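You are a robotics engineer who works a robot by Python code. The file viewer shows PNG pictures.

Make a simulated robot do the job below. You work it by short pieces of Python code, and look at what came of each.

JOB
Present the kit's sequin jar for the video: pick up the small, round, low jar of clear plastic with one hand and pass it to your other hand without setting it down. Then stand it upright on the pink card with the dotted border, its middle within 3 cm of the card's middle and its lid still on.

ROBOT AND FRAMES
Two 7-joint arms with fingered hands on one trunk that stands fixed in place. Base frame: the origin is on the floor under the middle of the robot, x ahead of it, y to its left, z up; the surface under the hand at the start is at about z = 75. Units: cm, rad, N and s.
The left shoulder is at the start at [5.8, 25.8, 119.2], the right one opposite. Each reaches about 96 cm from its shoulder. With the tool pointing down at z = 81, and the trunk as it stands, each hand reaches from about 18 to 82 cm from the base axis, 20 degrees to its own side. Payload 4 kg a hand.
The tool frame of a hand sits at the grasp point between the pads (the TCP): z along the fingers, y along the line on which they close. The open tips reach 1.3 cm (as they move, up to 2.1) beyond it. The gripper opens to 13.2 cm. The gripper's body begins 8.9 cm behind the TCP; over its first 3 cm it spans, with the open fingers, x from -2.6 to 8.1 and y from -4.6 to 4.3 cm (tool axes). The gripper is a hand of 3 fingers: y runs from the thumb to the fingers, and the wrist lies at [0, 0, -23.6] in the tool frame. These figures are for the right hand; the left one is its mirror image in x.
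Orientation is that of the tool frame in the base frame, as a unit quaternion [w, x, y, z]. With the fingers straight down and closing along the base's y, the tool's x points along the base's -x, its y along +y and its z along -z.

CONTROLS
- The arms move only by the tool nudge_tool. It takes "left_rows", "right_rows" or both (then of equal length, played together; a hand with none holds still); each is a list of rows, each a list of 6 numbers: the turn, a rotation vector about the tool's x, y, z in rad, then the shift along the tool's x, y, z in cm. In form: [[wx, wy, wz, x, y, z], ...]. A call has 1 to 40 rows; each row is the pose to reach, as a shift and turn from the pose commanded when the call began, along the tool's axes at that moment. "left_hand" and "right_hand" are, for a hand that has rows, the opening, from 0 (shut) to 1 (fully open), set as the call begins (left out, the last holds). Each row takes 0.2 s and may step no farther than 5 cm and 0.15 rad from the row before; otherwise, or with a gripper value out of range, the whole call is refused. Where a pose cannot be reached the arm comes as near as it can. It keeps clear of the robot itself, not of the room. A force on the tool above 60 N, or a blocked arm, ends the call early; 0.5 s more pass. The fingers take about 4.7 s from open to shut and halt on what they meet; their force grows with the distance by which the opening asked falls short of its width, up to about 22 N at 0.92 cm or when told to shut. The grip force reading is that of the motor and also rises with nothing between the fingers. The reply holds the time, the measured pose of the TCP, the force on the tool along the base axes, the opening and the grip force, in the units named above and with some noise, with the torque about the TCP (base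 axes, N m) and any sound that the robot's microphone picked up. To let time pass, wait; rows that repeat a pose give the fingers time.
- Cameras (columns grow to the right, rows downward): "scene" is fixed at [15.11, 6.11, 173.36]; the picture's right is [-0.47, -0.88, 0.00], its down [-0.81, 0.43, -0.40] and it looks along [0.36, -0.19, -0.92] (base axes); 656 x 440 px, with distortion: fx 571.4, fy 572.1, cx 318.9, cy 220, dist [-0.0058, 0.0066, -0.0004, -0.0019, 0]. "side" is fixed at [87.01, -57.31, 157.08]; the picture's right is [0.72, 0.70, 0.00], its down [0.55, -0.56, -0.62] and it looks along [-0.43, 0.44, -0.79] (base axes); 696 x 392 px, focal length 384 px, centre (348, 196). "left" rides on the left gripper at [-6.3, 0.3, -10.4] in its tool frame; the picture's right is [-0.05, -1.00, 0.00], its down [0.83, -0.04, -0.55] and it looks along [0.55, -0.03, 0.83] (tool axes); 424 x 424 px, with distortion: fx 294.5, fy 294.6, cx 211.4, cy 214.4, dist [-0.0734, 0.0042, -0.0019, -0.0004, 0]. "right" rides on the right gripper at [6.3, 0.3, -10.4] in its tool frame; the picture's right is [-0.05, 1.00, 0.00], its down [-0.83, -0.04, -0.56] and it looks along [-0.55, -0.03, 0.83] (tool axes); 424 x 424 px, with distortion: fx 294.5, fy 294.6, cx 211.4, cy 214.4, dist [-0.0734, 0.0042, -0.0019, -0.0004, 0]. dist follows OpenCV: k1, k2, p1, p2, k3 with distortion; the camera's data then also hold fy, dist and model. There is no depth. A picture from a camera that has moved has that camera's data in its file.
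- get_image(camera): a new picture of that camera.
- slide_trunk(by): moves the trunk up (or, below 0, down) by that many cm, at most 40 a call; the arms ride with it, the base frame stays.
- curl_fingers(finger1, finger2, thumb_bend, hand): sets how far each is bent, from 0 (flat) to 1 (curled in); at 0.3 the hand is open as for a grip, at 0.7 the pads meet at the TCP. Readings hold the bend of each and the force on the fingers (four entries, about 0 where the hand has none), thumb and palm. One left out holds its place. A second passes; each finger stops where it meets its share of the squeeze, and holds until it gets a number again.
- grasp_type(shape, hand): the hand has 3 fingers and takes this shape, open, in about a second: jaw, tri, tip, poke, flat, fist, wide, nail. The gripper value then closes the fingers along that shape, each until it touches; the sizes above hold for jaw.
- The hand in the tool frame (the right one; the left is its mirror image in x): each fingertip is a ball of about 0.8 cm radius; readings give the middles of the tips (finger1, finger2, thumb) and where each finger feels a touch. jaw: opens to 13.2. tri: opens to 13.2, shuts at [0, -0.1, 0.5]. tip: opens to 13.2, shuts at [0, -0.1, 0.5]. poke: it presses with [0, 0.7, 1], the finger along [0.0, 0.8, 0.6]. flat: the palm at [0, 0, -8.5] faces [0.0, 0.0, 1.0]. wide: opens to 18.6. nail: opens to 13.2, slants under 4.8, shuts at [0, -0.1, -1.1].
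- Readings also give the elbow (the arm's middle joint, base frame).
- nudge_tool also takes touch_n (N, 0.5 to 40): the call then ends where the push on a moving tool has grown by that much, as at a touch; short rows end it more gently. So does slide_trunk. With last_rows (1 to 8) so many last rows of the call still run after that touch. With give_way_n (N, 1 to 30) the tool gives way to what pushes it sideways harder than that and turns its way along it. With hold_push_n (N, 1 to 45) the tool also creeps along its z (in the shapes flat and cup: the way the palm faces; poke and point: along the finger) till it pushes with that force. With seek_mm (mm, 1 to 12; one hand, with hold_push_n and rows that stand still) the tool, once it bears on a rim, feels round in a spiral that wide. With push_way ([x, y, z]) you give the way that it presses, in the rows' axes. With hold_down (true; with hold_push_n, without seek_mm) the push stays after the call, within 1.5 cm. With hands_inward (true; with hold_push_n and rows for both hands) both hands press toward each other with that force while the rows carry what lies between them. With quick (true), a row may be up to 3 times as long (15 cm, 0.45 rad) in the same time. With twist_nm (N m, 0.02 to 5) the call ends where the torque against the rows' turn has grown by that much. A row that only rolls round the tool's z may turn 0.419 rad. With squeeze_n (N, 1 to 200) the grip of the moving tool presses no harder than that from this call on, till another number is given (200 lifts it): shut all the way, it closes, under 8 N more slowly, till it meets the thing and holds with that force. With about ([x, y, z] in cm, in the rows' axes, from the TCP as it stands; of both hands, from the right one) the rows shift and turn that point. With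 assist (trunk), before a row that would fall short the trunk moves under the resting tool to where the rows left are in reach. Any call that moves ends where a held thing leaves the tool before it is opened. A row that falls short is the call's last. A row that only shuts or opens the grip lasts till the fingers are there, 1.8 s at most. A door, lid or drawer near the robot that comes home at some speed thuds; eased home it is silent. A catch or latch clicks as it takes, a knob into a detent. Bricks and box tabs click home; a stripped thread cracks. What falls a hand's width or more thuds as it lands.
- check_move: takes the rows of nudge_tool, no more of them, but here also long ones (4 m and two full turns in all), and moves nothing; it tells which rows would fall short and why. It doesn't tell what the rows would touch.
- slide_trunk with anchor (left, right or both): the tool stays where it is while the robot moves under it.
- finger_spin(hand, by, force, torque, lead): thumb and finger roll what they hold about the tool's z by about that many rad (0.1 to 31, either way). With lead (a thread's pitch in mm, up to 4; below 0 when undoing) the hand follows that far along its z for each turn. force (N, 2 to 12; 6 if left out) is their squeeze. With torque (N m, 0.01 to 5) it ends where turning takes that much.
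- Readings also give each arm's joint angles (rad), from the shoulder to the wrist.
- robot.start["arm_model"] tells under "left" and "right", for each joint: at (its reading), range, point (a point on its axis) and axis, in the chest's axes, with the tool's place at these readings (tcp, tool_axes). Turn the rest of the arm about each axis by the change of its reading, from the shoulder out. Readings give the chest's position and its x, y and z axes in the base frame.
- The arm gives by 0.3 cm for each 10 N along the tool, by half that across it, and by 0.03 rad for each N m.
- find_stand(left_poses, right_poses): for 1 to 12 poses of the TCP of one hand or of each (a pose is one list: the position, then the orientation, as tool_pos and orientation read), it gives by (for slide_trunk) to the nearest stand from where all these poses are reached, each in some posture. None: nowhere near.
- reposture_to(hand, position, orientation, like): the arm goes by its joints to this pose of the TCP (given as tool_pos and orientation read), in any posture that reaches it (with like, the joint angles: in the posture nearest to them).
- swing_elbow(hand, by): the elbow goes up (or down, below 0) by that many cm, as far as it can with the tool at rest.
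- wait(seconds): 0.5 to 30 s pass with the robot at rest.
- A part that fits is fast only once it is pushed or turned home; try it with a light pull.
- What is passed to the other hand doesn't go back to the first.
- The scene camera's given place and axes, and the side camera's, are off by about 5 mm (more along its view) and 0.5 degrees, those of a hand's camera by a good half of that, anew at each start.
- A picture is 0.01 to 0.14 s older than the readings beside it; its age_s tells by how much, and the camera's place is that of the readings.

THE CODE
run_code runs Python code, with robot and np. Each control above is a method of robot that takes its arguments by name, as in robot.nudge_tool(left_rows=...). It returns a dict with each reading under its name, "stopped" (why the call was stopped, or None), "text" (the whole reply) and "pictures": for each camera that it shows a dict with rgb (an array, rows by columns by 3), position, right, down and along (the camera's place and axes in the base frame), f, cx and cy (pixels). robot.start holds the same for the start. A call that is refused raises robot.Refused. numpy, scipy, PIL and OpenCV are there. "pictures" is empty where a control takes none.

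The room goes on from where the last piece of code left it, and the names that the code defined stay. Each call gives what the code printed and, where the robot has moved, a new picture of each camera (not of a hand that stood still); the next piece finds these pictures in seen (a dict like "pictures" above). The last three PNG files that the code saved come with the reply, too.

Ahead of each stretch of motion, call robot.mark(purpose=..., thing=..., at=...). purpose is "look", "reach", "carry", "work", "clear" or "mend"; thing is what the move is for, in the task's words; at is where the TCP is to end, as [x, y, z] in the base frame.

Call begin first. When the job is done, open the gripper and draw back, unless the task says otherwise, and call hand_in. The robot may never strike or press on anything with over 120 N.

Request:
begin()

```text
The code runs in /workdir/runs/start0.
time_s: 0.0
left_tool_pos: [55.7, 9.82, 99.42]
left_orientation: [-0.001, 0.0, 1.0, 0.0]
left_contact_force: [0.5, 0.0, -1.0]
left_ft_torque: [0.01, 0.01, 0.01]
left_opening: 13.21
left_finger_force: 0.0
left_shape: jaw
left_bend: [0.3, 0.3, 0.3]
left_finger forces: [0.1, 0.0, 0.0, 0.1, 0.1, 0.0]
left_fingertips: [[-1.17, 7.39, 0.53], [1.17, 7.41, 0.56], [-0.02, -7.53, 0.42]]
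left_joint angles: [1.784, 0.583, -1.559, 1.517, -1.518, 1.621, -0.635]
left_elbow: [35.75, 41.73, 120.94]
right_tool_pos: [50.16, -35.26, 104.99]
right_orientation: [-0.001, -0.001, 1.0, 0.0]
right_contact_force: [0.2, -0.3, 0.0]
right_ft_torque: [0.0, -0.02, 0.04]
right_opening: 13.19
right_finger_force: 0.0
right_shape: jaw
right_bend: [0.3, 0.3, 0.3]
right_finger forces: [0.0, 0.1, 0.1, 0.1, 0.1, 0.0]
right_fingertips: [[1.2, 7.5, 0.4], [-1.17, 7.39, 0.47], [-0.02, -7.5, 0.42]]
right_joint angles: [-0.323, 2.115, 0.583, 2.105, 2.012, -1.372, -0.803]
right_elbow: [16.66, -54.09, 135.25]
trunk travel left (down, up): [-22.5, 23.7]
chest position: [2.23, -0.02, 119.63]
chest axes: [[0.989, 0.0001, -0.1481], [0.0, 1.0, 0.0008], [0.1481, -0.0008, 0.989]]
at 0 s; pictures: scene, right, left, side
```

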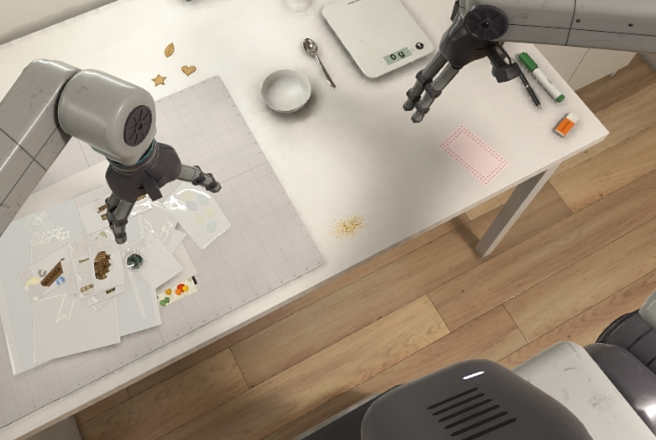

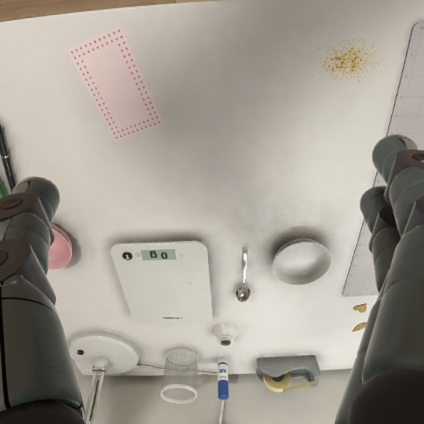

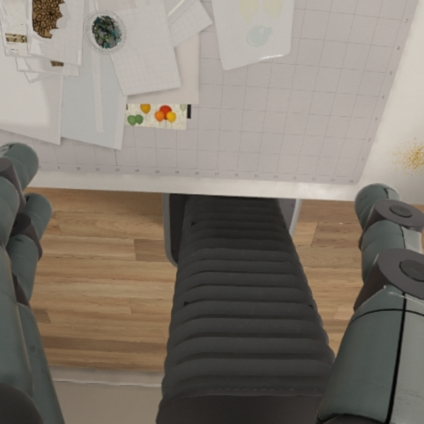

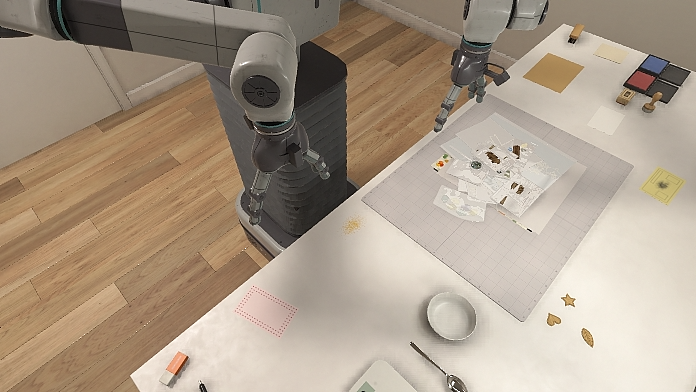

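```python
import cv2
from PIL import Image
S=robot.start
print(S.keys())
P=S['pictures']
for k,v in P.items():
    print(k,{a:(b if a!='rgb' else b.shape) for a,b in v.items()})
def crop(p,box,s,name):
    im=Image.fromarray(p['rgb']).crop(box); im=im.resize((im.width*s,im.height*s),Image.BICUBIC); im.save(name)
crop(P['scene'],(100,230,170,290),12,'a.png')
crop(P['left'],(70,0,150,70),12,'b.png')
crop(P['side'],(450,140,505,190),14,'c.png')
print(S['arm_model'])
```

```text
dict_keys(['stopped', 'text', 'time_s', 'left_tool_pos', 'left_orientation', 'left_contact_force', 'left_ft_torque', 'left_opening', 'left_finger_force', 'left_shape', 'left_bend', 'left_finger forces', 'left_fingertips', 'left_joint angles', 'left_elbow', 'right_tool_pos', 'right_orientation', 'right_contact_force', 'right_ft_torque', 'right_opening', 'right_finger_force', 'right_shape', 'right_bend', 'right_finger forces', 'right_fingertips', 'right_joint angles', 'right_elbow', 'trunk travel left (down, up)', 'chest position', 'chest axes', 'pictures', 'arm_model'])
scene {'position': array([ 15.11,   6.11, 173.36]), 'right': array([-0.468 , -0.8837,  0.    ]), 'down': array([-0.8092,  0.4285, -0.402 ]), 'along': array([ 0.3553, -0.1882, -0.9156]), 'f': 571.4, 'cx': 318.9, 'cy': 220.0, 'fy': 572.1, 'dist': array([-0.0058,  0.0066, -0.0004, -0.0019,  0.    ]), 'model': 'radial', 'age_s': 0.074, 'rgb': (440, 656, 3)}
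right {'position': array([ 44.17, -35.03, 115.4 ]), 'right': array([5.170e-02, 9.987e-01, 9.000e-04]), 'down': array([ 0.8306, -0.0435,  0.5551]), 'along': array([ 0.5544, -0.0279, -0.8318]), 'f': 294.5, 'cx': 211.4, 'cy': 214.4, 'fy': 294.6, 'dist': array([-0.0734,  0.0042, -0.0019, -0.0004,  0.    ]), 'model': 'radial', 'age_s': 0.048, 'rgb': (424, 424, 3)}
left {'position': array([ 62.01,  10.05, 109.84]), 'right': array([ 5.140e-02, -9.986e-01,  5.000e-04]), 'down': array([-0.8298, -0.0424,  0.5565]), 'along': array([-0.5558, -0.029 , -0.8308]), 'f': 294.5, 'cx': 211.4, 'cy': 214.4, 'fy': 294.6, 'dist': array([-0.0734,  0.0042, -0.0019, -0.0004,  0.    ]), 'model': 'radial', 'age_s': 0.033, 'rgb': (424, 424, 3)}
side {'position': array([ 87.01, -57.31, 157.08]), 'right': array([0.7156, 0.6985, 0.    ]), 'down': array([ 0.5502, -0.5637, -0.6161]), 'along': array([-0.4303,  0.4409, -0.7877]), 'f': 384.4, 'cx': 348.0, 'cy': 196.0, 'age_s': 0.08, 'rgb': (392, 696, 3)}
{'left': {'at': [1.78373, 0.58294, -1.55875, 1.51721, -1.51879, 1.62159, -0.6346], 'range': [[-1.15192, 2.96706], [-0.40143, 2.56563], [-2.56563, 2.56563], [0.03491, 2.51327], [-2.86234, 2.86234], [-2.00713, 2.00713], [-3.00197, 3.00197]], 'point': [[3.5, 18.56, 0.02], [3.5, 25.92, 0.02], [11.81, 31.53, 1.84], [32.88, 41.98, 6.52], [42.24, 34.28, 8.73], [51.69, 10.05, 11.5], [52.52, 10.05, 6.06]], 'axis': [[-0.0001, -1.0, 0.0008], [-0.2153, 0.0008, 0.9766], [-0.8153, -0.5506, -0.1793], [0.2217, -0.0108, -0.9751], [-0.5778, 0.804, -0.1403], [0.7959, 0.5931, 0.1211], [-0.151, 0.0008, 0.9885]], 'slides': [False, False, False, False, False, False, False], 'tcp': [55.26, 10.03, -11.87], 'tool_axes': [[-0.9885, -0.0003, -0.151], [-0.0001, 1.0, -0.0009], [0.151, -0.0008, -0.9885]]}, 'right': {'at': [-0.32289, 2.11447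, 0.58364, 2.10522, 2.01167, -1.37096, -0.80233], 'range': [[-1.15192, 2.96706], [-0.40143, 2.56563], [-2.56563, 2.56563], [0.03491, 2.51327], [-2.86234, 2.86234], [-2.00713, 2.00713], [-3.00197, 3.00197]], 'point': [[3.5, -18.37, 0.05], [3.5, -25.72, 0.06], [5.15, -34.44, 5.07], [11.96, -53.87, 17.35], [22.57, -47.62, 17.91], [45.44, -35.06, 16.31], [46.28, -35.06, 10.87]], 'axis': [[-0.0001, -1.0, 0.0008], [-0.9496, 0.0004, 0.3135], [0.1621, -0.8554, 0.4919], [-0.2994, 0.4324, 0.8505], [0.7266, 0.6811, -0.0904], [0.687, -0.7189, 0.1057], [0.1511, -0.001, -0.9885]], 'slides': [False, False, False, False, False, False, False], 'tcp': [49.01, -35.08, -7.06], 'tool_axes': [[-0.9885, -0.0001, -0.1511], [0.0001, 1.0, -0.001], [0.1511, -0.001, -0.9885]]}}
at 0 s; pictures: a.png, b.png, c.png
```

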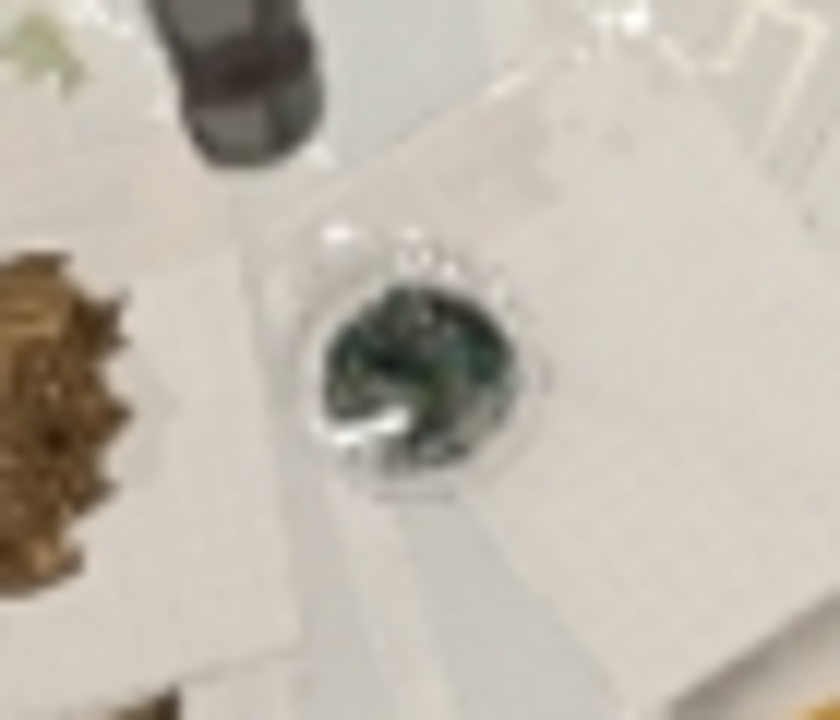

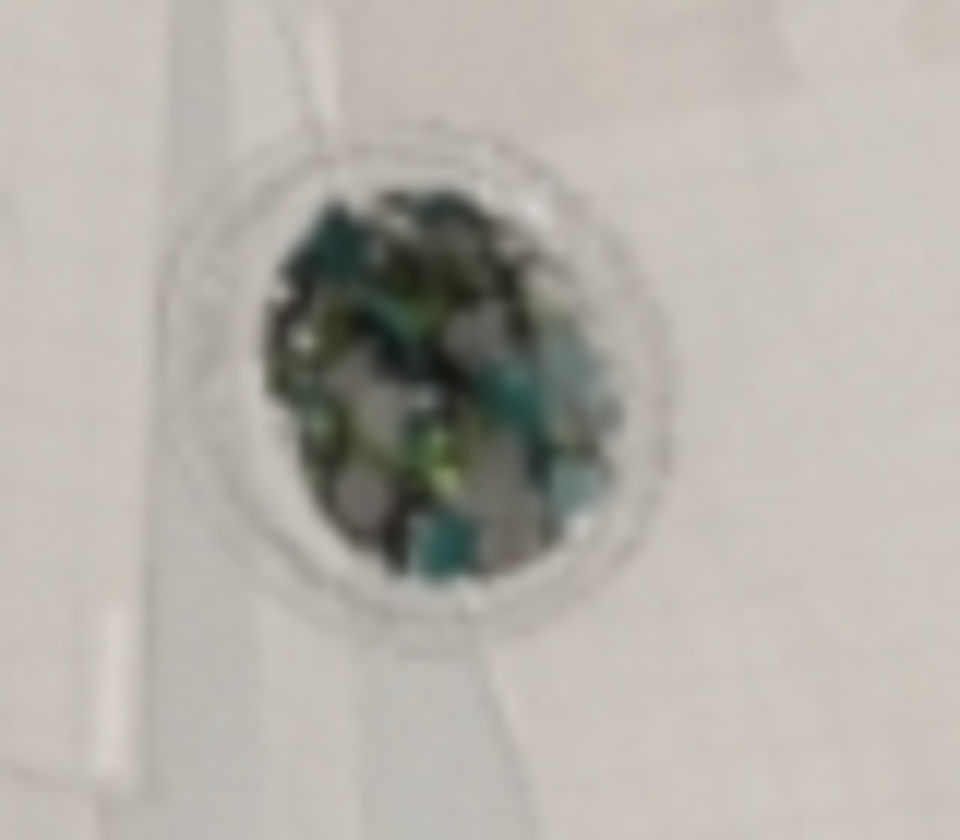

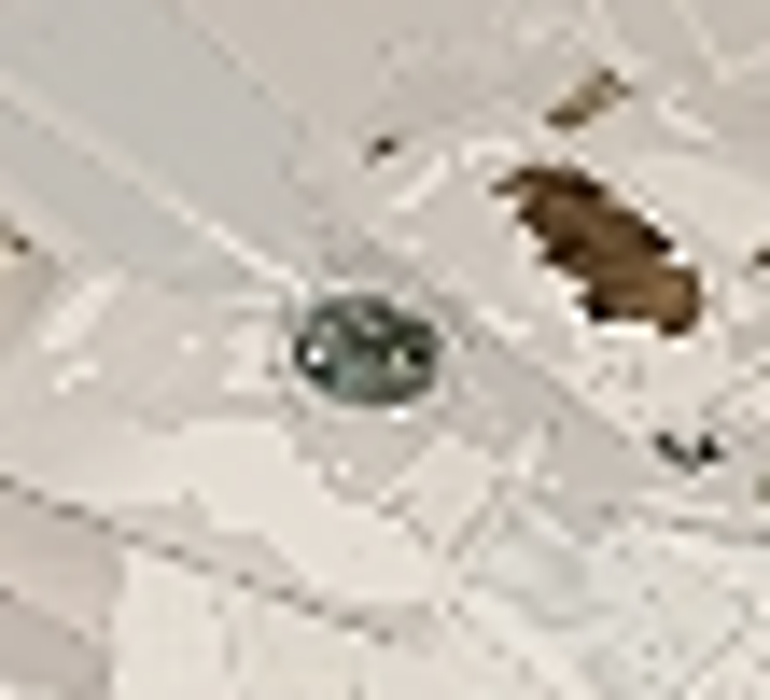

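```python
from scipy.spatial.transform import Rotation as Rot
def KD(p):
    K=np.array([[p['f'],0,p['cx']],[0,p.get('fy',p['f']),p['cy']],[0,0,1.]]); D=np.array(p.get('dist',np.zeros(5)),float); return K,D
def ray(p,u,v):
    K,D=KD(p); x,y=cv2.undistortPoints(np.array([[[u,v]]],float),K,D)[0,0]
    d=x*np.array(p['right'])+y*np.array(p['down'])+np.array(p['along']); return np.array(p['position'],float),d/np.linalg.norm(d)
def onz(p,u,v,z):
    o,d=ray(p,u,v); return o+d*(z-o[2])/d[2]
def proj(p,X):
    K,D=KD(p); X=np.atleast_2d(X)-p['position']; R=np.array([p['right'],p['down'],p['along']]); 
    return cv2.projectPoints((X@R.T).astype(float),np.zeros(3),np.zeros(3),K,D)[0][:,0]
def tri(obs):
    A=np.zeros((3,3));b=np.zeros(3);rs=[]
    for p,u,v in obs:
        o,d=ray(p,u,v);M=np.eye(3)-np.outer(d,d);A+=M;b+=M@o;rs.append((M,o))
    X=np.linalg.solve(A,b); return X.round(2),[round(float(np.linalg.norm(M@(X-o))),2) for M,o in rs]
np.set_printoptions(precision=3,suppress=True)
js=(100+418/12-.5,230+378/12-.5); jl=(70+440/12-.5,385/12-.5); jd=(450+367/14-.5,140+350/14-.5)
print(tri([(P['scene'],*js),(P['left'],*jl),(P['side'],*jd)]))
print(tri([(P['scene'],*js),(P['left'],*jl)]),tri([(P['left'],*jl),(P['side'],*jd)]))
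for z in (75,76,77):
    print(z,onz(P['left'],*jl,z),onz(P['scene'],*js,z),onz(P['side'],*jd,z))
    pts=[onz(P['left'],70+u/12-.5,v/12-.5,z) for u,v in [(160,340),(680,400),(420,122),(450,657)]]
    print(np.array(pts))
crop(P['scene'],(430,115,520,195),10,'a.png')
crop(P['right'],(55,15,175,150),7,'b.png')
crop(P['side'],(225,275,305,345),11,'c.png')
```

```text
(array([61.  , 19.68, 77.68]), [0.75, 0.33, 0.58])
(array([60.74, 19.51, 77.7 ]), [0.5, 0.5]) (array([61.13, 20.18, 77.52]), [0.27, 0.27])
75 [60.798 20.845 75.   ] [61.799 19.399 75.   ] [60.552 22.761 75.   ]
[[61.098 23.251 75.   ]
 [60.736 18.768 75.   ]
 [62.771 20.793 75.   ]
 [58.64  21.009 75.   ]]
76 [60.833 20.535 76.   ] [61.324 19.264 76.   ] [60.875 21.785 76.   ]
[[61.124 22.872 76.   ]
 [60.773 18.518 76.   ]
 [62.749 20.484 76.   ]
 [58.737 20.695 76.   ]]
77 [60.868 20.226 77.   ] [60.85  19.128 77.   ] [61.197 20.809 77.   ]
[[61.15  22.493 77.   ]
 [60.809 18.268 77.   ]
 [62.728 20.176 77.   ]
 [58.833 20.38  77.   ]]
at 0 s; pictures: a.png, b.png, c.png
```

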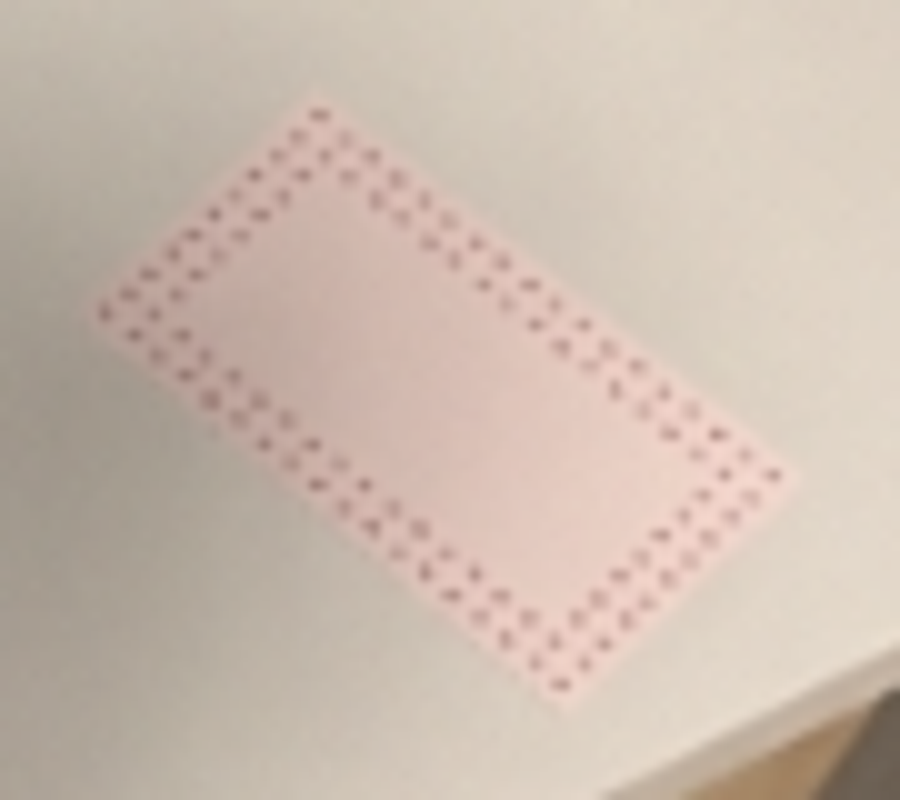

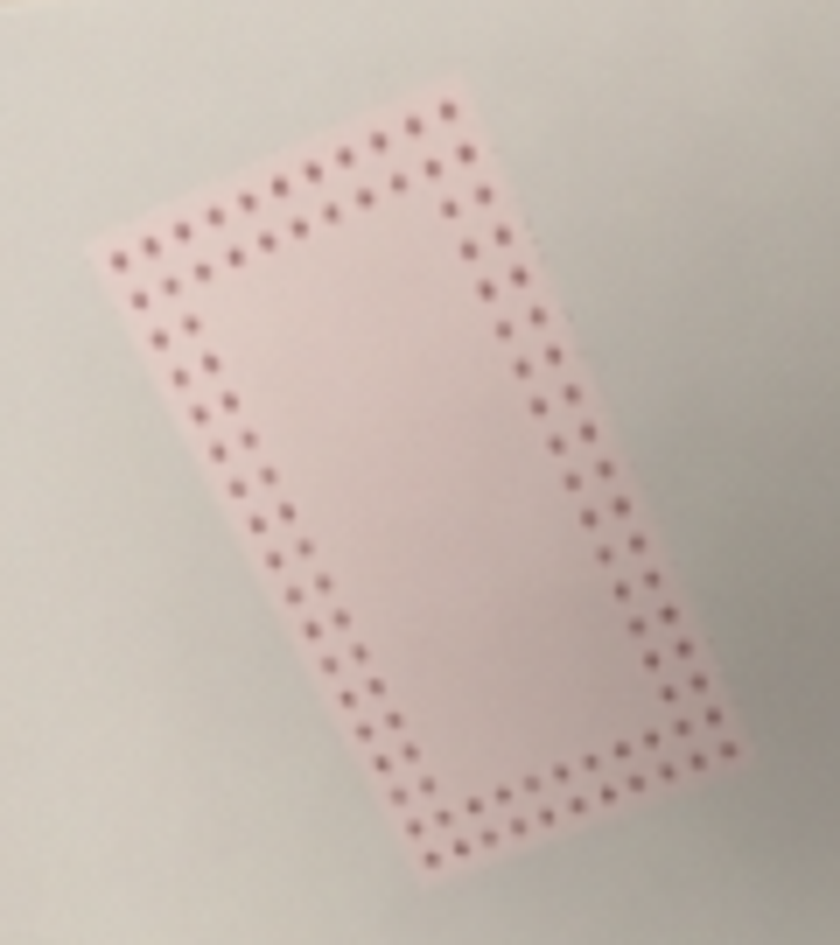

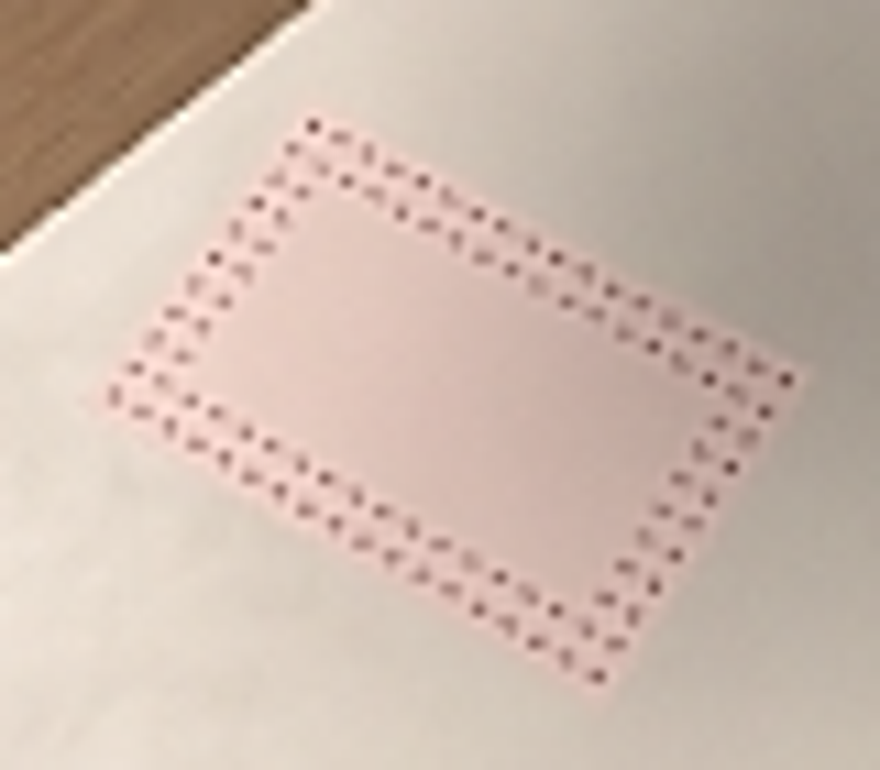

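```python
def uv(box,s,u,v): return (box[0]+u/s-.5,box[1]+v/s-.5)
sc=[(319,114),(775,474),(560,685),(104,312)]
rc=[(432,860),(119,261),(447,110),(729,750)]
dc=[(597,677),(114,397),(313,125),(786,378)]
C=[]
for a,b,c in zip(sc,rc,dc):
    a=uv((430,115),10,*a);b=uv((55,15),7,*b);c=uv((225,275),11,*c)
    X,e=tri([(P['scene'],*a),(P['right'],*b),(P['side'],*c)]);C.append(X)
    print(X,e,onz(P['scene'],*a,75),onz(P['right'],*b,75),onz(P['side'],*c,75))
print(np.mean(C,0))
crop(P['scene'],(0,170,240,390),4,'a.png')
crop(P['left'],(0,0,240,200),4,'b.png')
crop(P['side'],(410,100,600,250),5,'c.png')
```

```text
[ 57.7  -48.85  75.47] [0.32, 0.57, 0.55] [ 58.14  -49.424  75.   ] [ 57.297 -49.184  75.   ] [ 57.92  -48.411  75.   ]
[ 46.55 -52.    75.74] [0.29, 0.56, 0.58] [ 46.949 -52.744  75.   ] [ 46.04 -52.45  75.  ] [ 46.712 -51.625  75.   ]
[ 44.71 -45.71  75.72] [0.22, 0.56, 0.56] [ 45.068 -46.315  75.   ] [ 44.184 -46.102  75.   ] [ 44.847 -45.293  75.   ]
[ 55.84 -42.5   75.53] [0.28, 0.57, 0.56] [ 56.263 -43.031  75.   ] [ 55.454 -42.823  75.   ] [ 56.025 -41.987  75.   ]
[ 51.2   -47.265  75.615]
at 0 s; pictures: a.png, b.png, c.png
```

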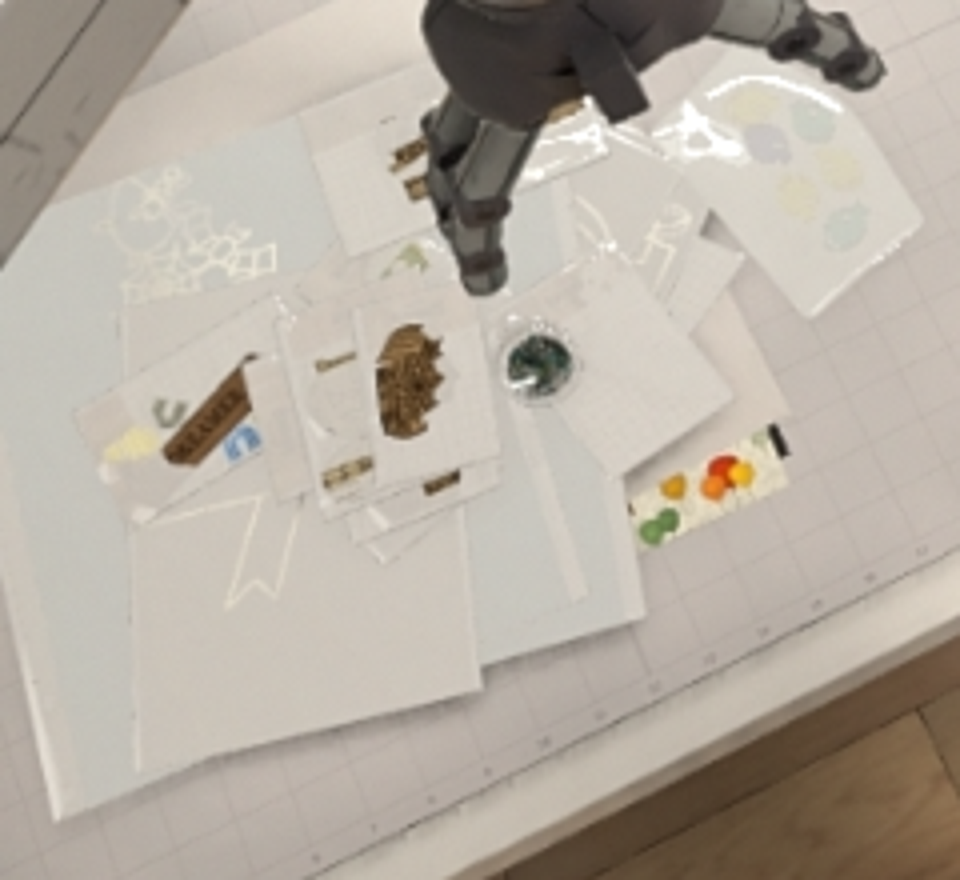

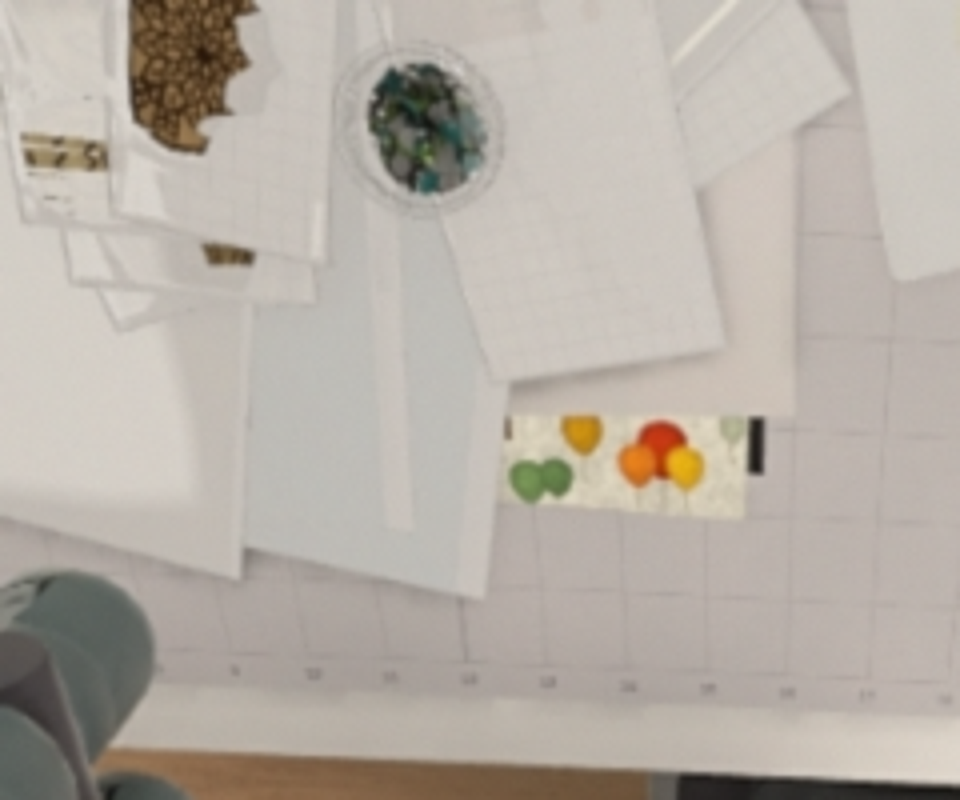

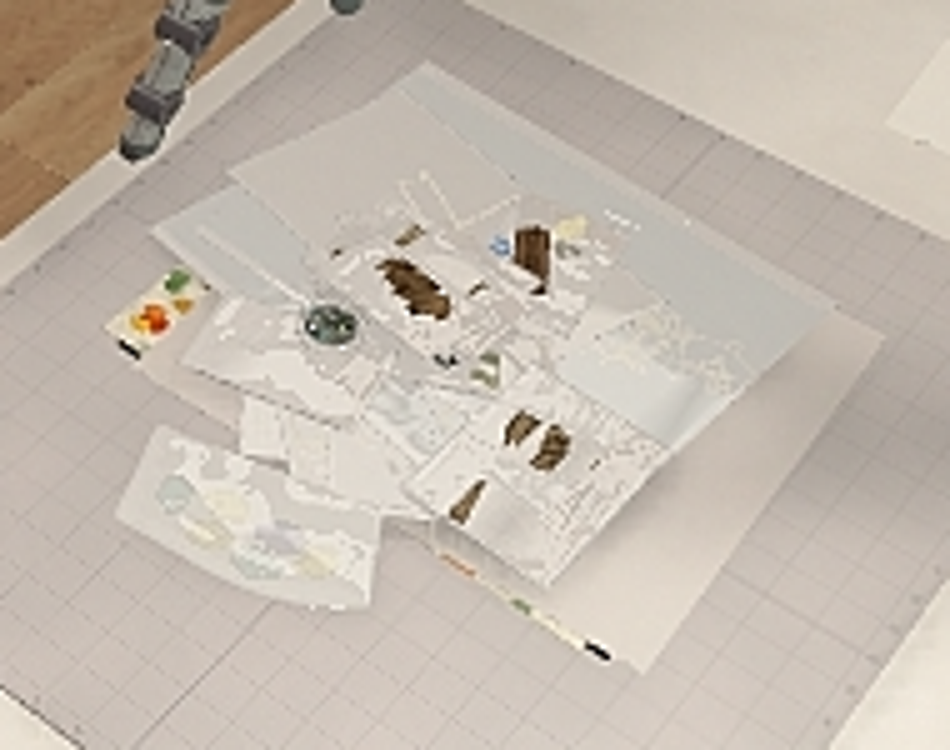

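```python
def avg(cam,n=8):
    ps=[robot.get_image(camera=cam)['pictures'][cam] for _ in range(n)]
    p=dict(ps[-1]); p['f32']=np.mean([q['rgb'].astype(float) for q in ps],0); p['rgb']=p['f32'].round().astype(np.uint8)
    for k in ('position','right','down','along'): p[k]=np.mean([q[k] for q in ps],0)
    return p
A0={c:avg(c) for c in ('scene','side','left','right')}
def cropc(p,box,s,name,lo=None,hi=None):
    a=p.get('f32',p['rgb']).astype(np.float32)[box[1]:box[3],box[0]:box[2]]
    a=cv2.resize(a,None,fx=s,fy=s,interpolation=cv2.INTER_CUBIC)
    if lo is not None: a=(a-lo)/(hi-lo)*255
    a=np.clip(a,0,255).astype(np.uint8)
    if name: Image.fromarray(a).save(name)
    return a
cropc(A0['left'],(75,0,140,65),14,'a.png',150,225)
cropc(A0['scene'],(390,0,540,135),7,'b.png',0,180)
cropc(A0['side'],(420,10,530,140),8,'c.png',0,200)
```

```text
at 0 s; pictures: a.png, b.png, c.png
```

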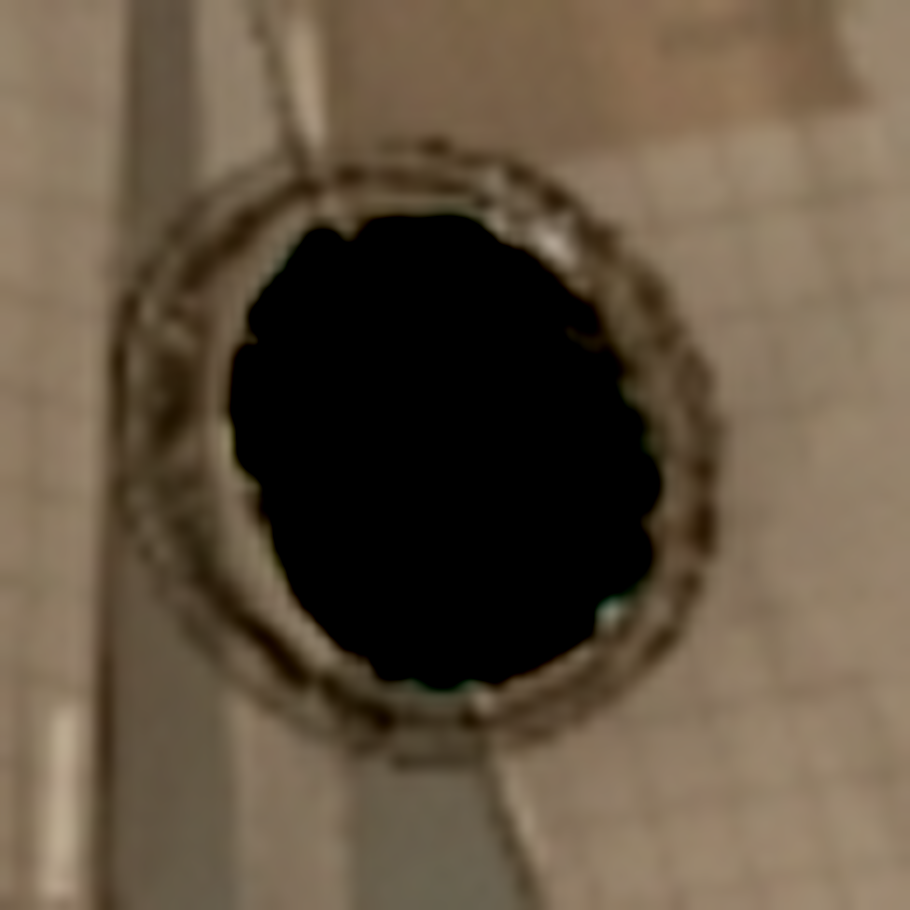

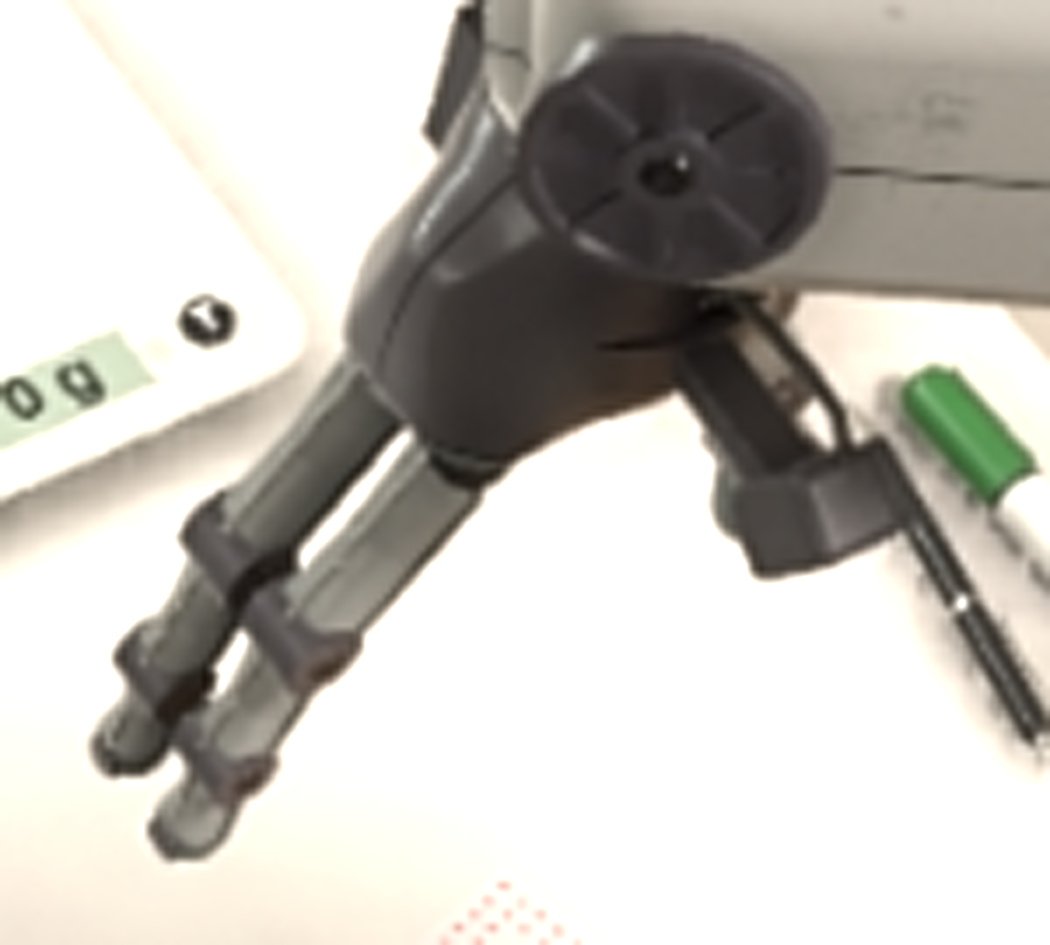

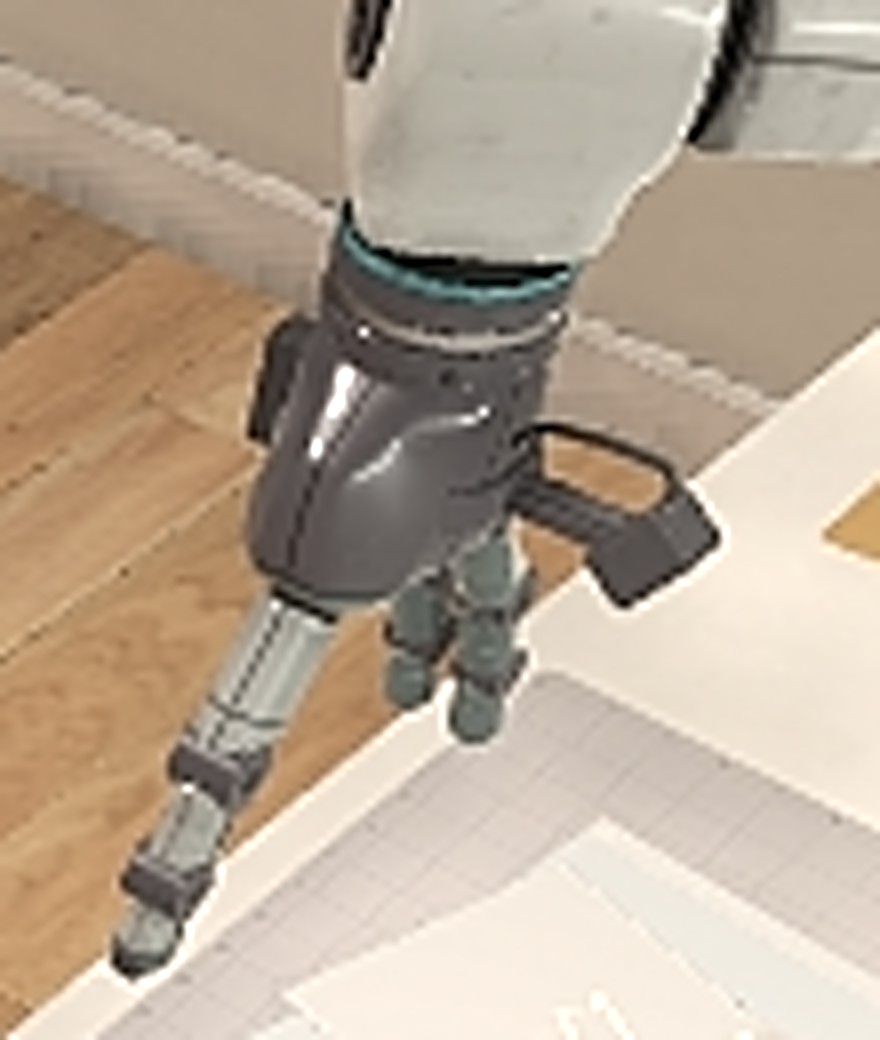

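```python
cropc(A0['side'],(235,110,345,235),8,'a.png',0,200)
cropc(A0['scene'],(90,130,235,255),7,'b.png',0,200)
a=cropc(A0['side'],(460,148,494,182),16,None,170,235)
b=cropc(A0['scene'],(118,244,152,278),16,None,170,235)
Image.fromarray(np.hstack([a,b])).save('c.png')
```

```text
at 0 s; pictures: a.png, b.png, c.png
```

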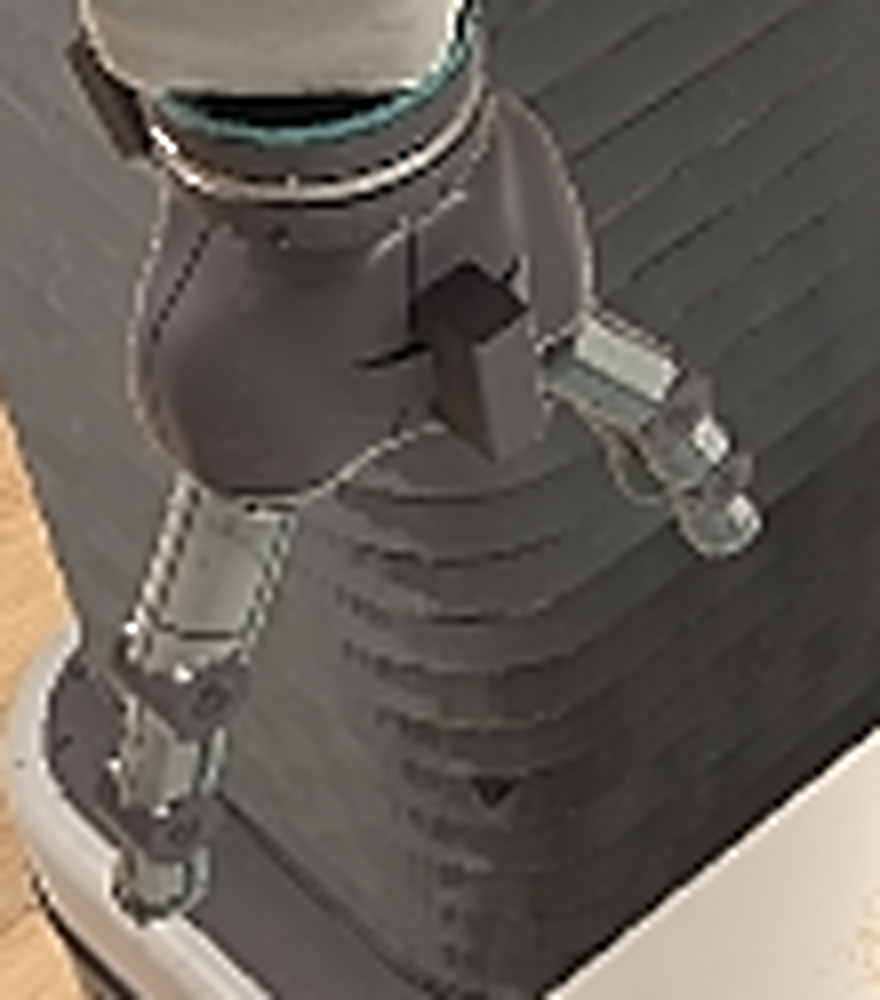

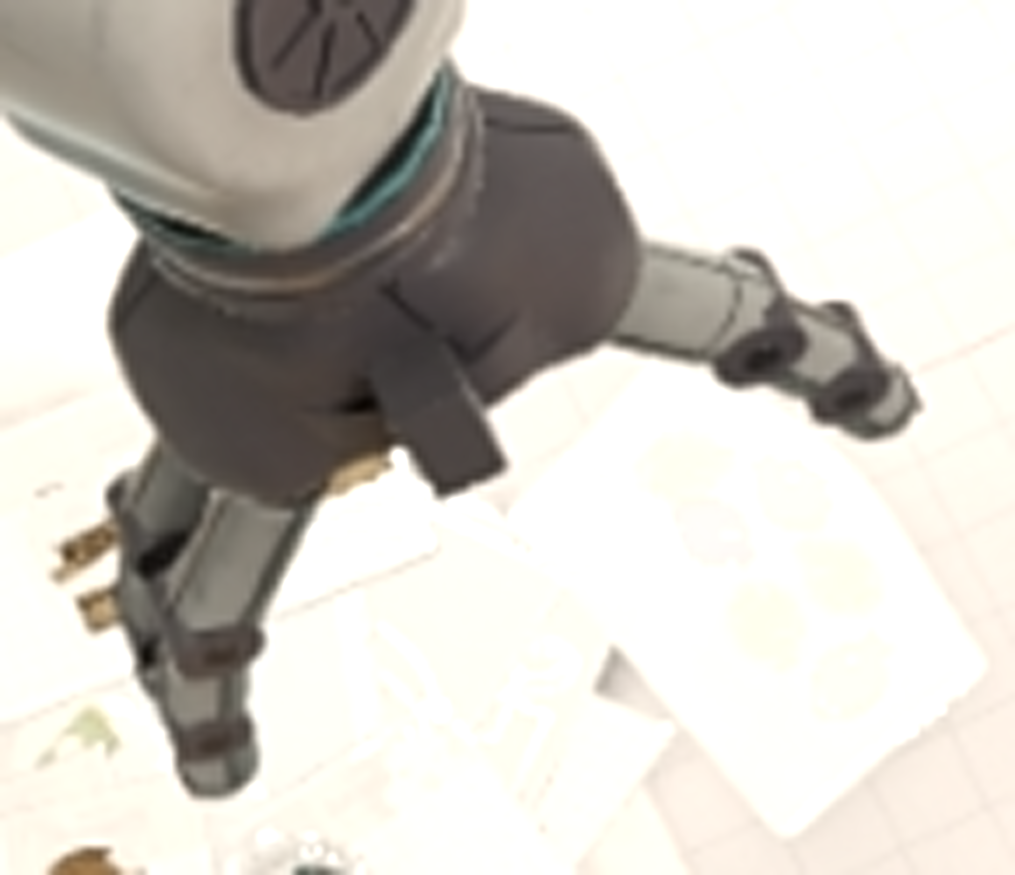

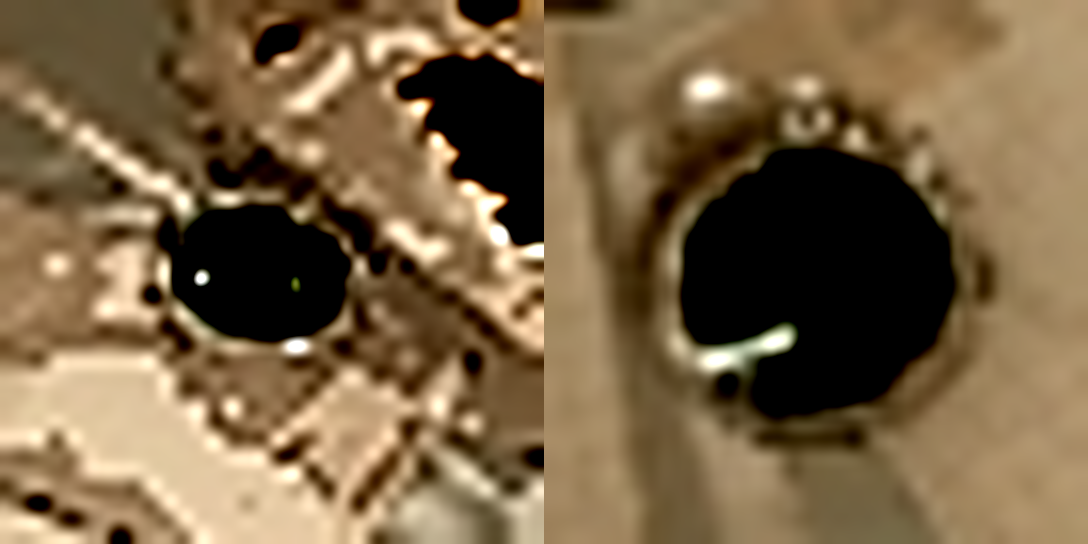

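```python
from scipy.optimize import least_squares
def q2R(q): return Rot.from_quat([q[1],q[2],q[3],q[0]]).as_matrix()
def R2q(R): q=Rot.from_matrix(R).as_quat(); return [q[3],q[0],q[1],q[2]]
def pose(r,h): return np.array(r[h+'_tool_pos'],float),q2R(r[h+'_orientation'])
pL0,RL0=pose(S,'left');pR0,RR0=pose(S,'right')
F={}
for i,(a,b,c) in enumerate(zip(sc,rc,dc)):
    F['card%d'%i]=dict(scene=uv((430,115),10,*a),right=uv((55,15),7,*b),side=uv((225,275),11,*c))
def add(n,a,b,c):
    d={}
    if a: d['scene']=uv((0,170),4,*a)
    if b: d['left']=uv((0,0),4,*b)
    if c: d['side']=uv((410,100),5,*c)
    F[n]=d
add('ochre',(674,486),(582,433),(184,305))
add('green',(659,528),(541,479),(177,280))
add('black',(778,440),(757,446),(129,349))
add('bluecorner',(643,618),(484,598),(149,231))
add('greycorner',(482,688),(241,579),(228,173))
add('grid1',(733,397),(724,346),(181,362))
add('grid2',(618,477),(494,380),None)
add('brownbit',(442,483),(229,255),(337,252))
add('wood',(347,472),(65,153),(410,236))
add('stick',(812,317),(898,282),(161,426))
add('grid3',(744,256),(850,92),(240,452))
add('packc',(499,457),(326,264),None)
F['jar']=dict(scene=js,left=jl,side=jd)
known=[('scene',uv((390,0),7,130,738),pR0+RR0@[-1.2,7.4,.5]),('scene',uv((390,0),7,189,820),pR0+RR0@[1.2,7.4,.5]),
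('side',uv((420,10),8,142,947),pL0+RL0@[0,-7.5,.4]),('side',uv((420,10),8,474,718),pL0+RL0@[-1.2,7.4,.5]),('side',uv((420,10),8,410,683),pL0+RL0@[1.2,7.4,.5]),
('side',uv((235,110),8,155,885),pR0+RR0@[0,-7.5,.4]),('side',uv((235,110),8,722,522),pR0+RR0@[-1.2,7.4,.5]),
('scene',uv((90,130),7,880,400),pL0+RL0@[0,-7.5,.4]),('scene',uv((90,130),7,216,763),pL0+RL0@[1.2,7.4,.5])]
cams=['scene','side','left','right']; names=list(F)
def adj(p,d):
    q=dict(p);R=Rot.from_rotvec(d[:3]).as_matrix()
    for k in('right','down','along'): q[k]=R@np.array(p[k])
    q['position']=np.array(p['position'])+d[3:]; return q
def res(x):
    cs={c:adj(A0[c],x[6*i:6*i+6]) for i,c in enumerate(cams)};r=[]
    for i,c in enumerate(cams):
        s=1 if i<2 else .6
        r+=list(x[6*i:6*i+3]/(.006*s))+list(x[6*i+3:6*i+6]/(.4*s))
    for j,n in enumerate(names):
        X=x[24+3*j:27+3*j]
        for c,o in F[n].items(): r+=list((proj(cs[c],X)[0]-o)/(.25 if 'card' in n else .5))
    for c,o,X in known: r+=list((proj(cs[c],X)[0]-o)/.8)
    zs=x[26:36:3]; r+=list((zs-zs.mean())/.02)
    return np.array(r)
x0=np.concatenate([np.zeros(24)]+[tri([(A0[c],*o) for c,o in F[n].items()])[0] for n in names])
sol=least_squares(res,x0,loss='soft_l1');x=sol.x
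print(np.sqrt(np.mean(sol.fun**2)));print(x[:24].reshape(4,6))
for j,n in enumerate(names): print(n,x[24+3*j:27+3*j])
DC={c:x[6*i:6*i+6] for i,c in enumerate(cams)}
B0={c:adj(A0[c],DC[c]) for c in cams}
def onplane_tool(p,o,pos,R,xv):
    a,d=ray(p,*o);a=R.T@(a-pos);d=R.T@d;return a+d*(xv-a[0])/d[0]
print('L thumb joints',onplane_tool(B0['scene'],uv((90,130),7,763,357),pL0,RL0,1.1),onplane_tool(B0['scene'],uv((90,130),7,848,396),pL0,RL0,1.))
print('L f joints',onplane_tool(B0['scene'],uv((90,130),7,220,655),pL0,RL0,2.3),onplane_tool(B0['scene'],uv((90,130),7,212,742),pL0,RL0,2.2))
print('R thumb joints',onplane_tool(B0['side'],uv((235,110),8,213,700),pR0,RR0,-1.1),onplane_tool(B0['side'],uv((235,110),8,182,832),pR0,RR0,-1.))
```

```text
0.5646999156278751
[[ 0.008  0.001 -0.007 -0.49   0.095  0.854]
 [-0.006  0.005  0.    -0.166 -0.119  0.018]
 [-0.002  0.    -0.    -0.066 -0.269 -0.133]
 [ 0.001 -0.001 -0.001  0.029  0.161  0.039]]
card0 [ 57.33  -49.01   75.074]
card1 [ 46.078 -52.248  75.075]
card2 [ 44.231 -45.892  75.073]
card3 [ 55.488 -42.627  75.078]
ochre [53.26  16.762 75.593]
green [51.851 18.081 75.492]
black [53.07  11.816 75.496]
bluecorner [48.268 20.094 75.789]
greycorner [48.692 27.391 75.988]
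grid1 [55.802 12.745 75.807]
grid2 [54.731 18.95  76.149]
brownbit [57.792 25.511 76.66 ]
wood [60.176 29.063 77.055]
stick [57.651  8.126 75.789]
grid3 [61.953  9.632 75.781]
packc [57.658 22.877 76.901]
jar [60.802 19.818 77.054]
L thumb joints [ 1.1   -5.841 -4.941] [ 1.    -7.106 -1.897]
L f joints [ 2.3    5.726 -5.416] [ 2.2    6.942 -2.252]
R thumb joints [-1.1   -5.619 -4.965] [-1.    -7.04  -1.872]
at 0 s; pictures: none, as the robot has not moved
```

```python
def circ(c,r,z,n=72):
    t=np.linspace(0,2*np.pi,n,endpoint=False);return np.c_[c[0]+r*np.cos(t),c[1]+r*np.sin(t),np.full(n,z)]
def rect(p,c,z,half=3.2,s=100,lo=150,hi=230):
    n=int(2*half*s);g=(np.arange(n)+.5)/s-half
    Y,X=np.meshgrid(c[1]-g,c[0]-g)
    U=proj(p,np.c_[X.ravel(),Y.ravel(),np.full(X.size,z)]).reshape(n,n,2).astype(np.float32)
    a=cv2.remap(p.get('f32',p['rgb']).astype(np.float32),U[...,0],U[...,1],cv2.INTER_CUBIC)
    return np.clip((a-lo)/(hi-lo)*255,0,255).astype(np.uint8)
c=(60.8,19.82)
Image.fromarray(rect(B0['left'],c,77.05,3,150,160,215)).save('a.png')
Image.fromarray(rect(B0['scene'],c,77.05,3,150,170,230)).save('b.png')
Image.fromarray(rect(B0['side'],c,77.05,4.5,100,150,240)).save('c.png')
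```

```text
at 0 s; pictures: a.png, b.png, c.png
```

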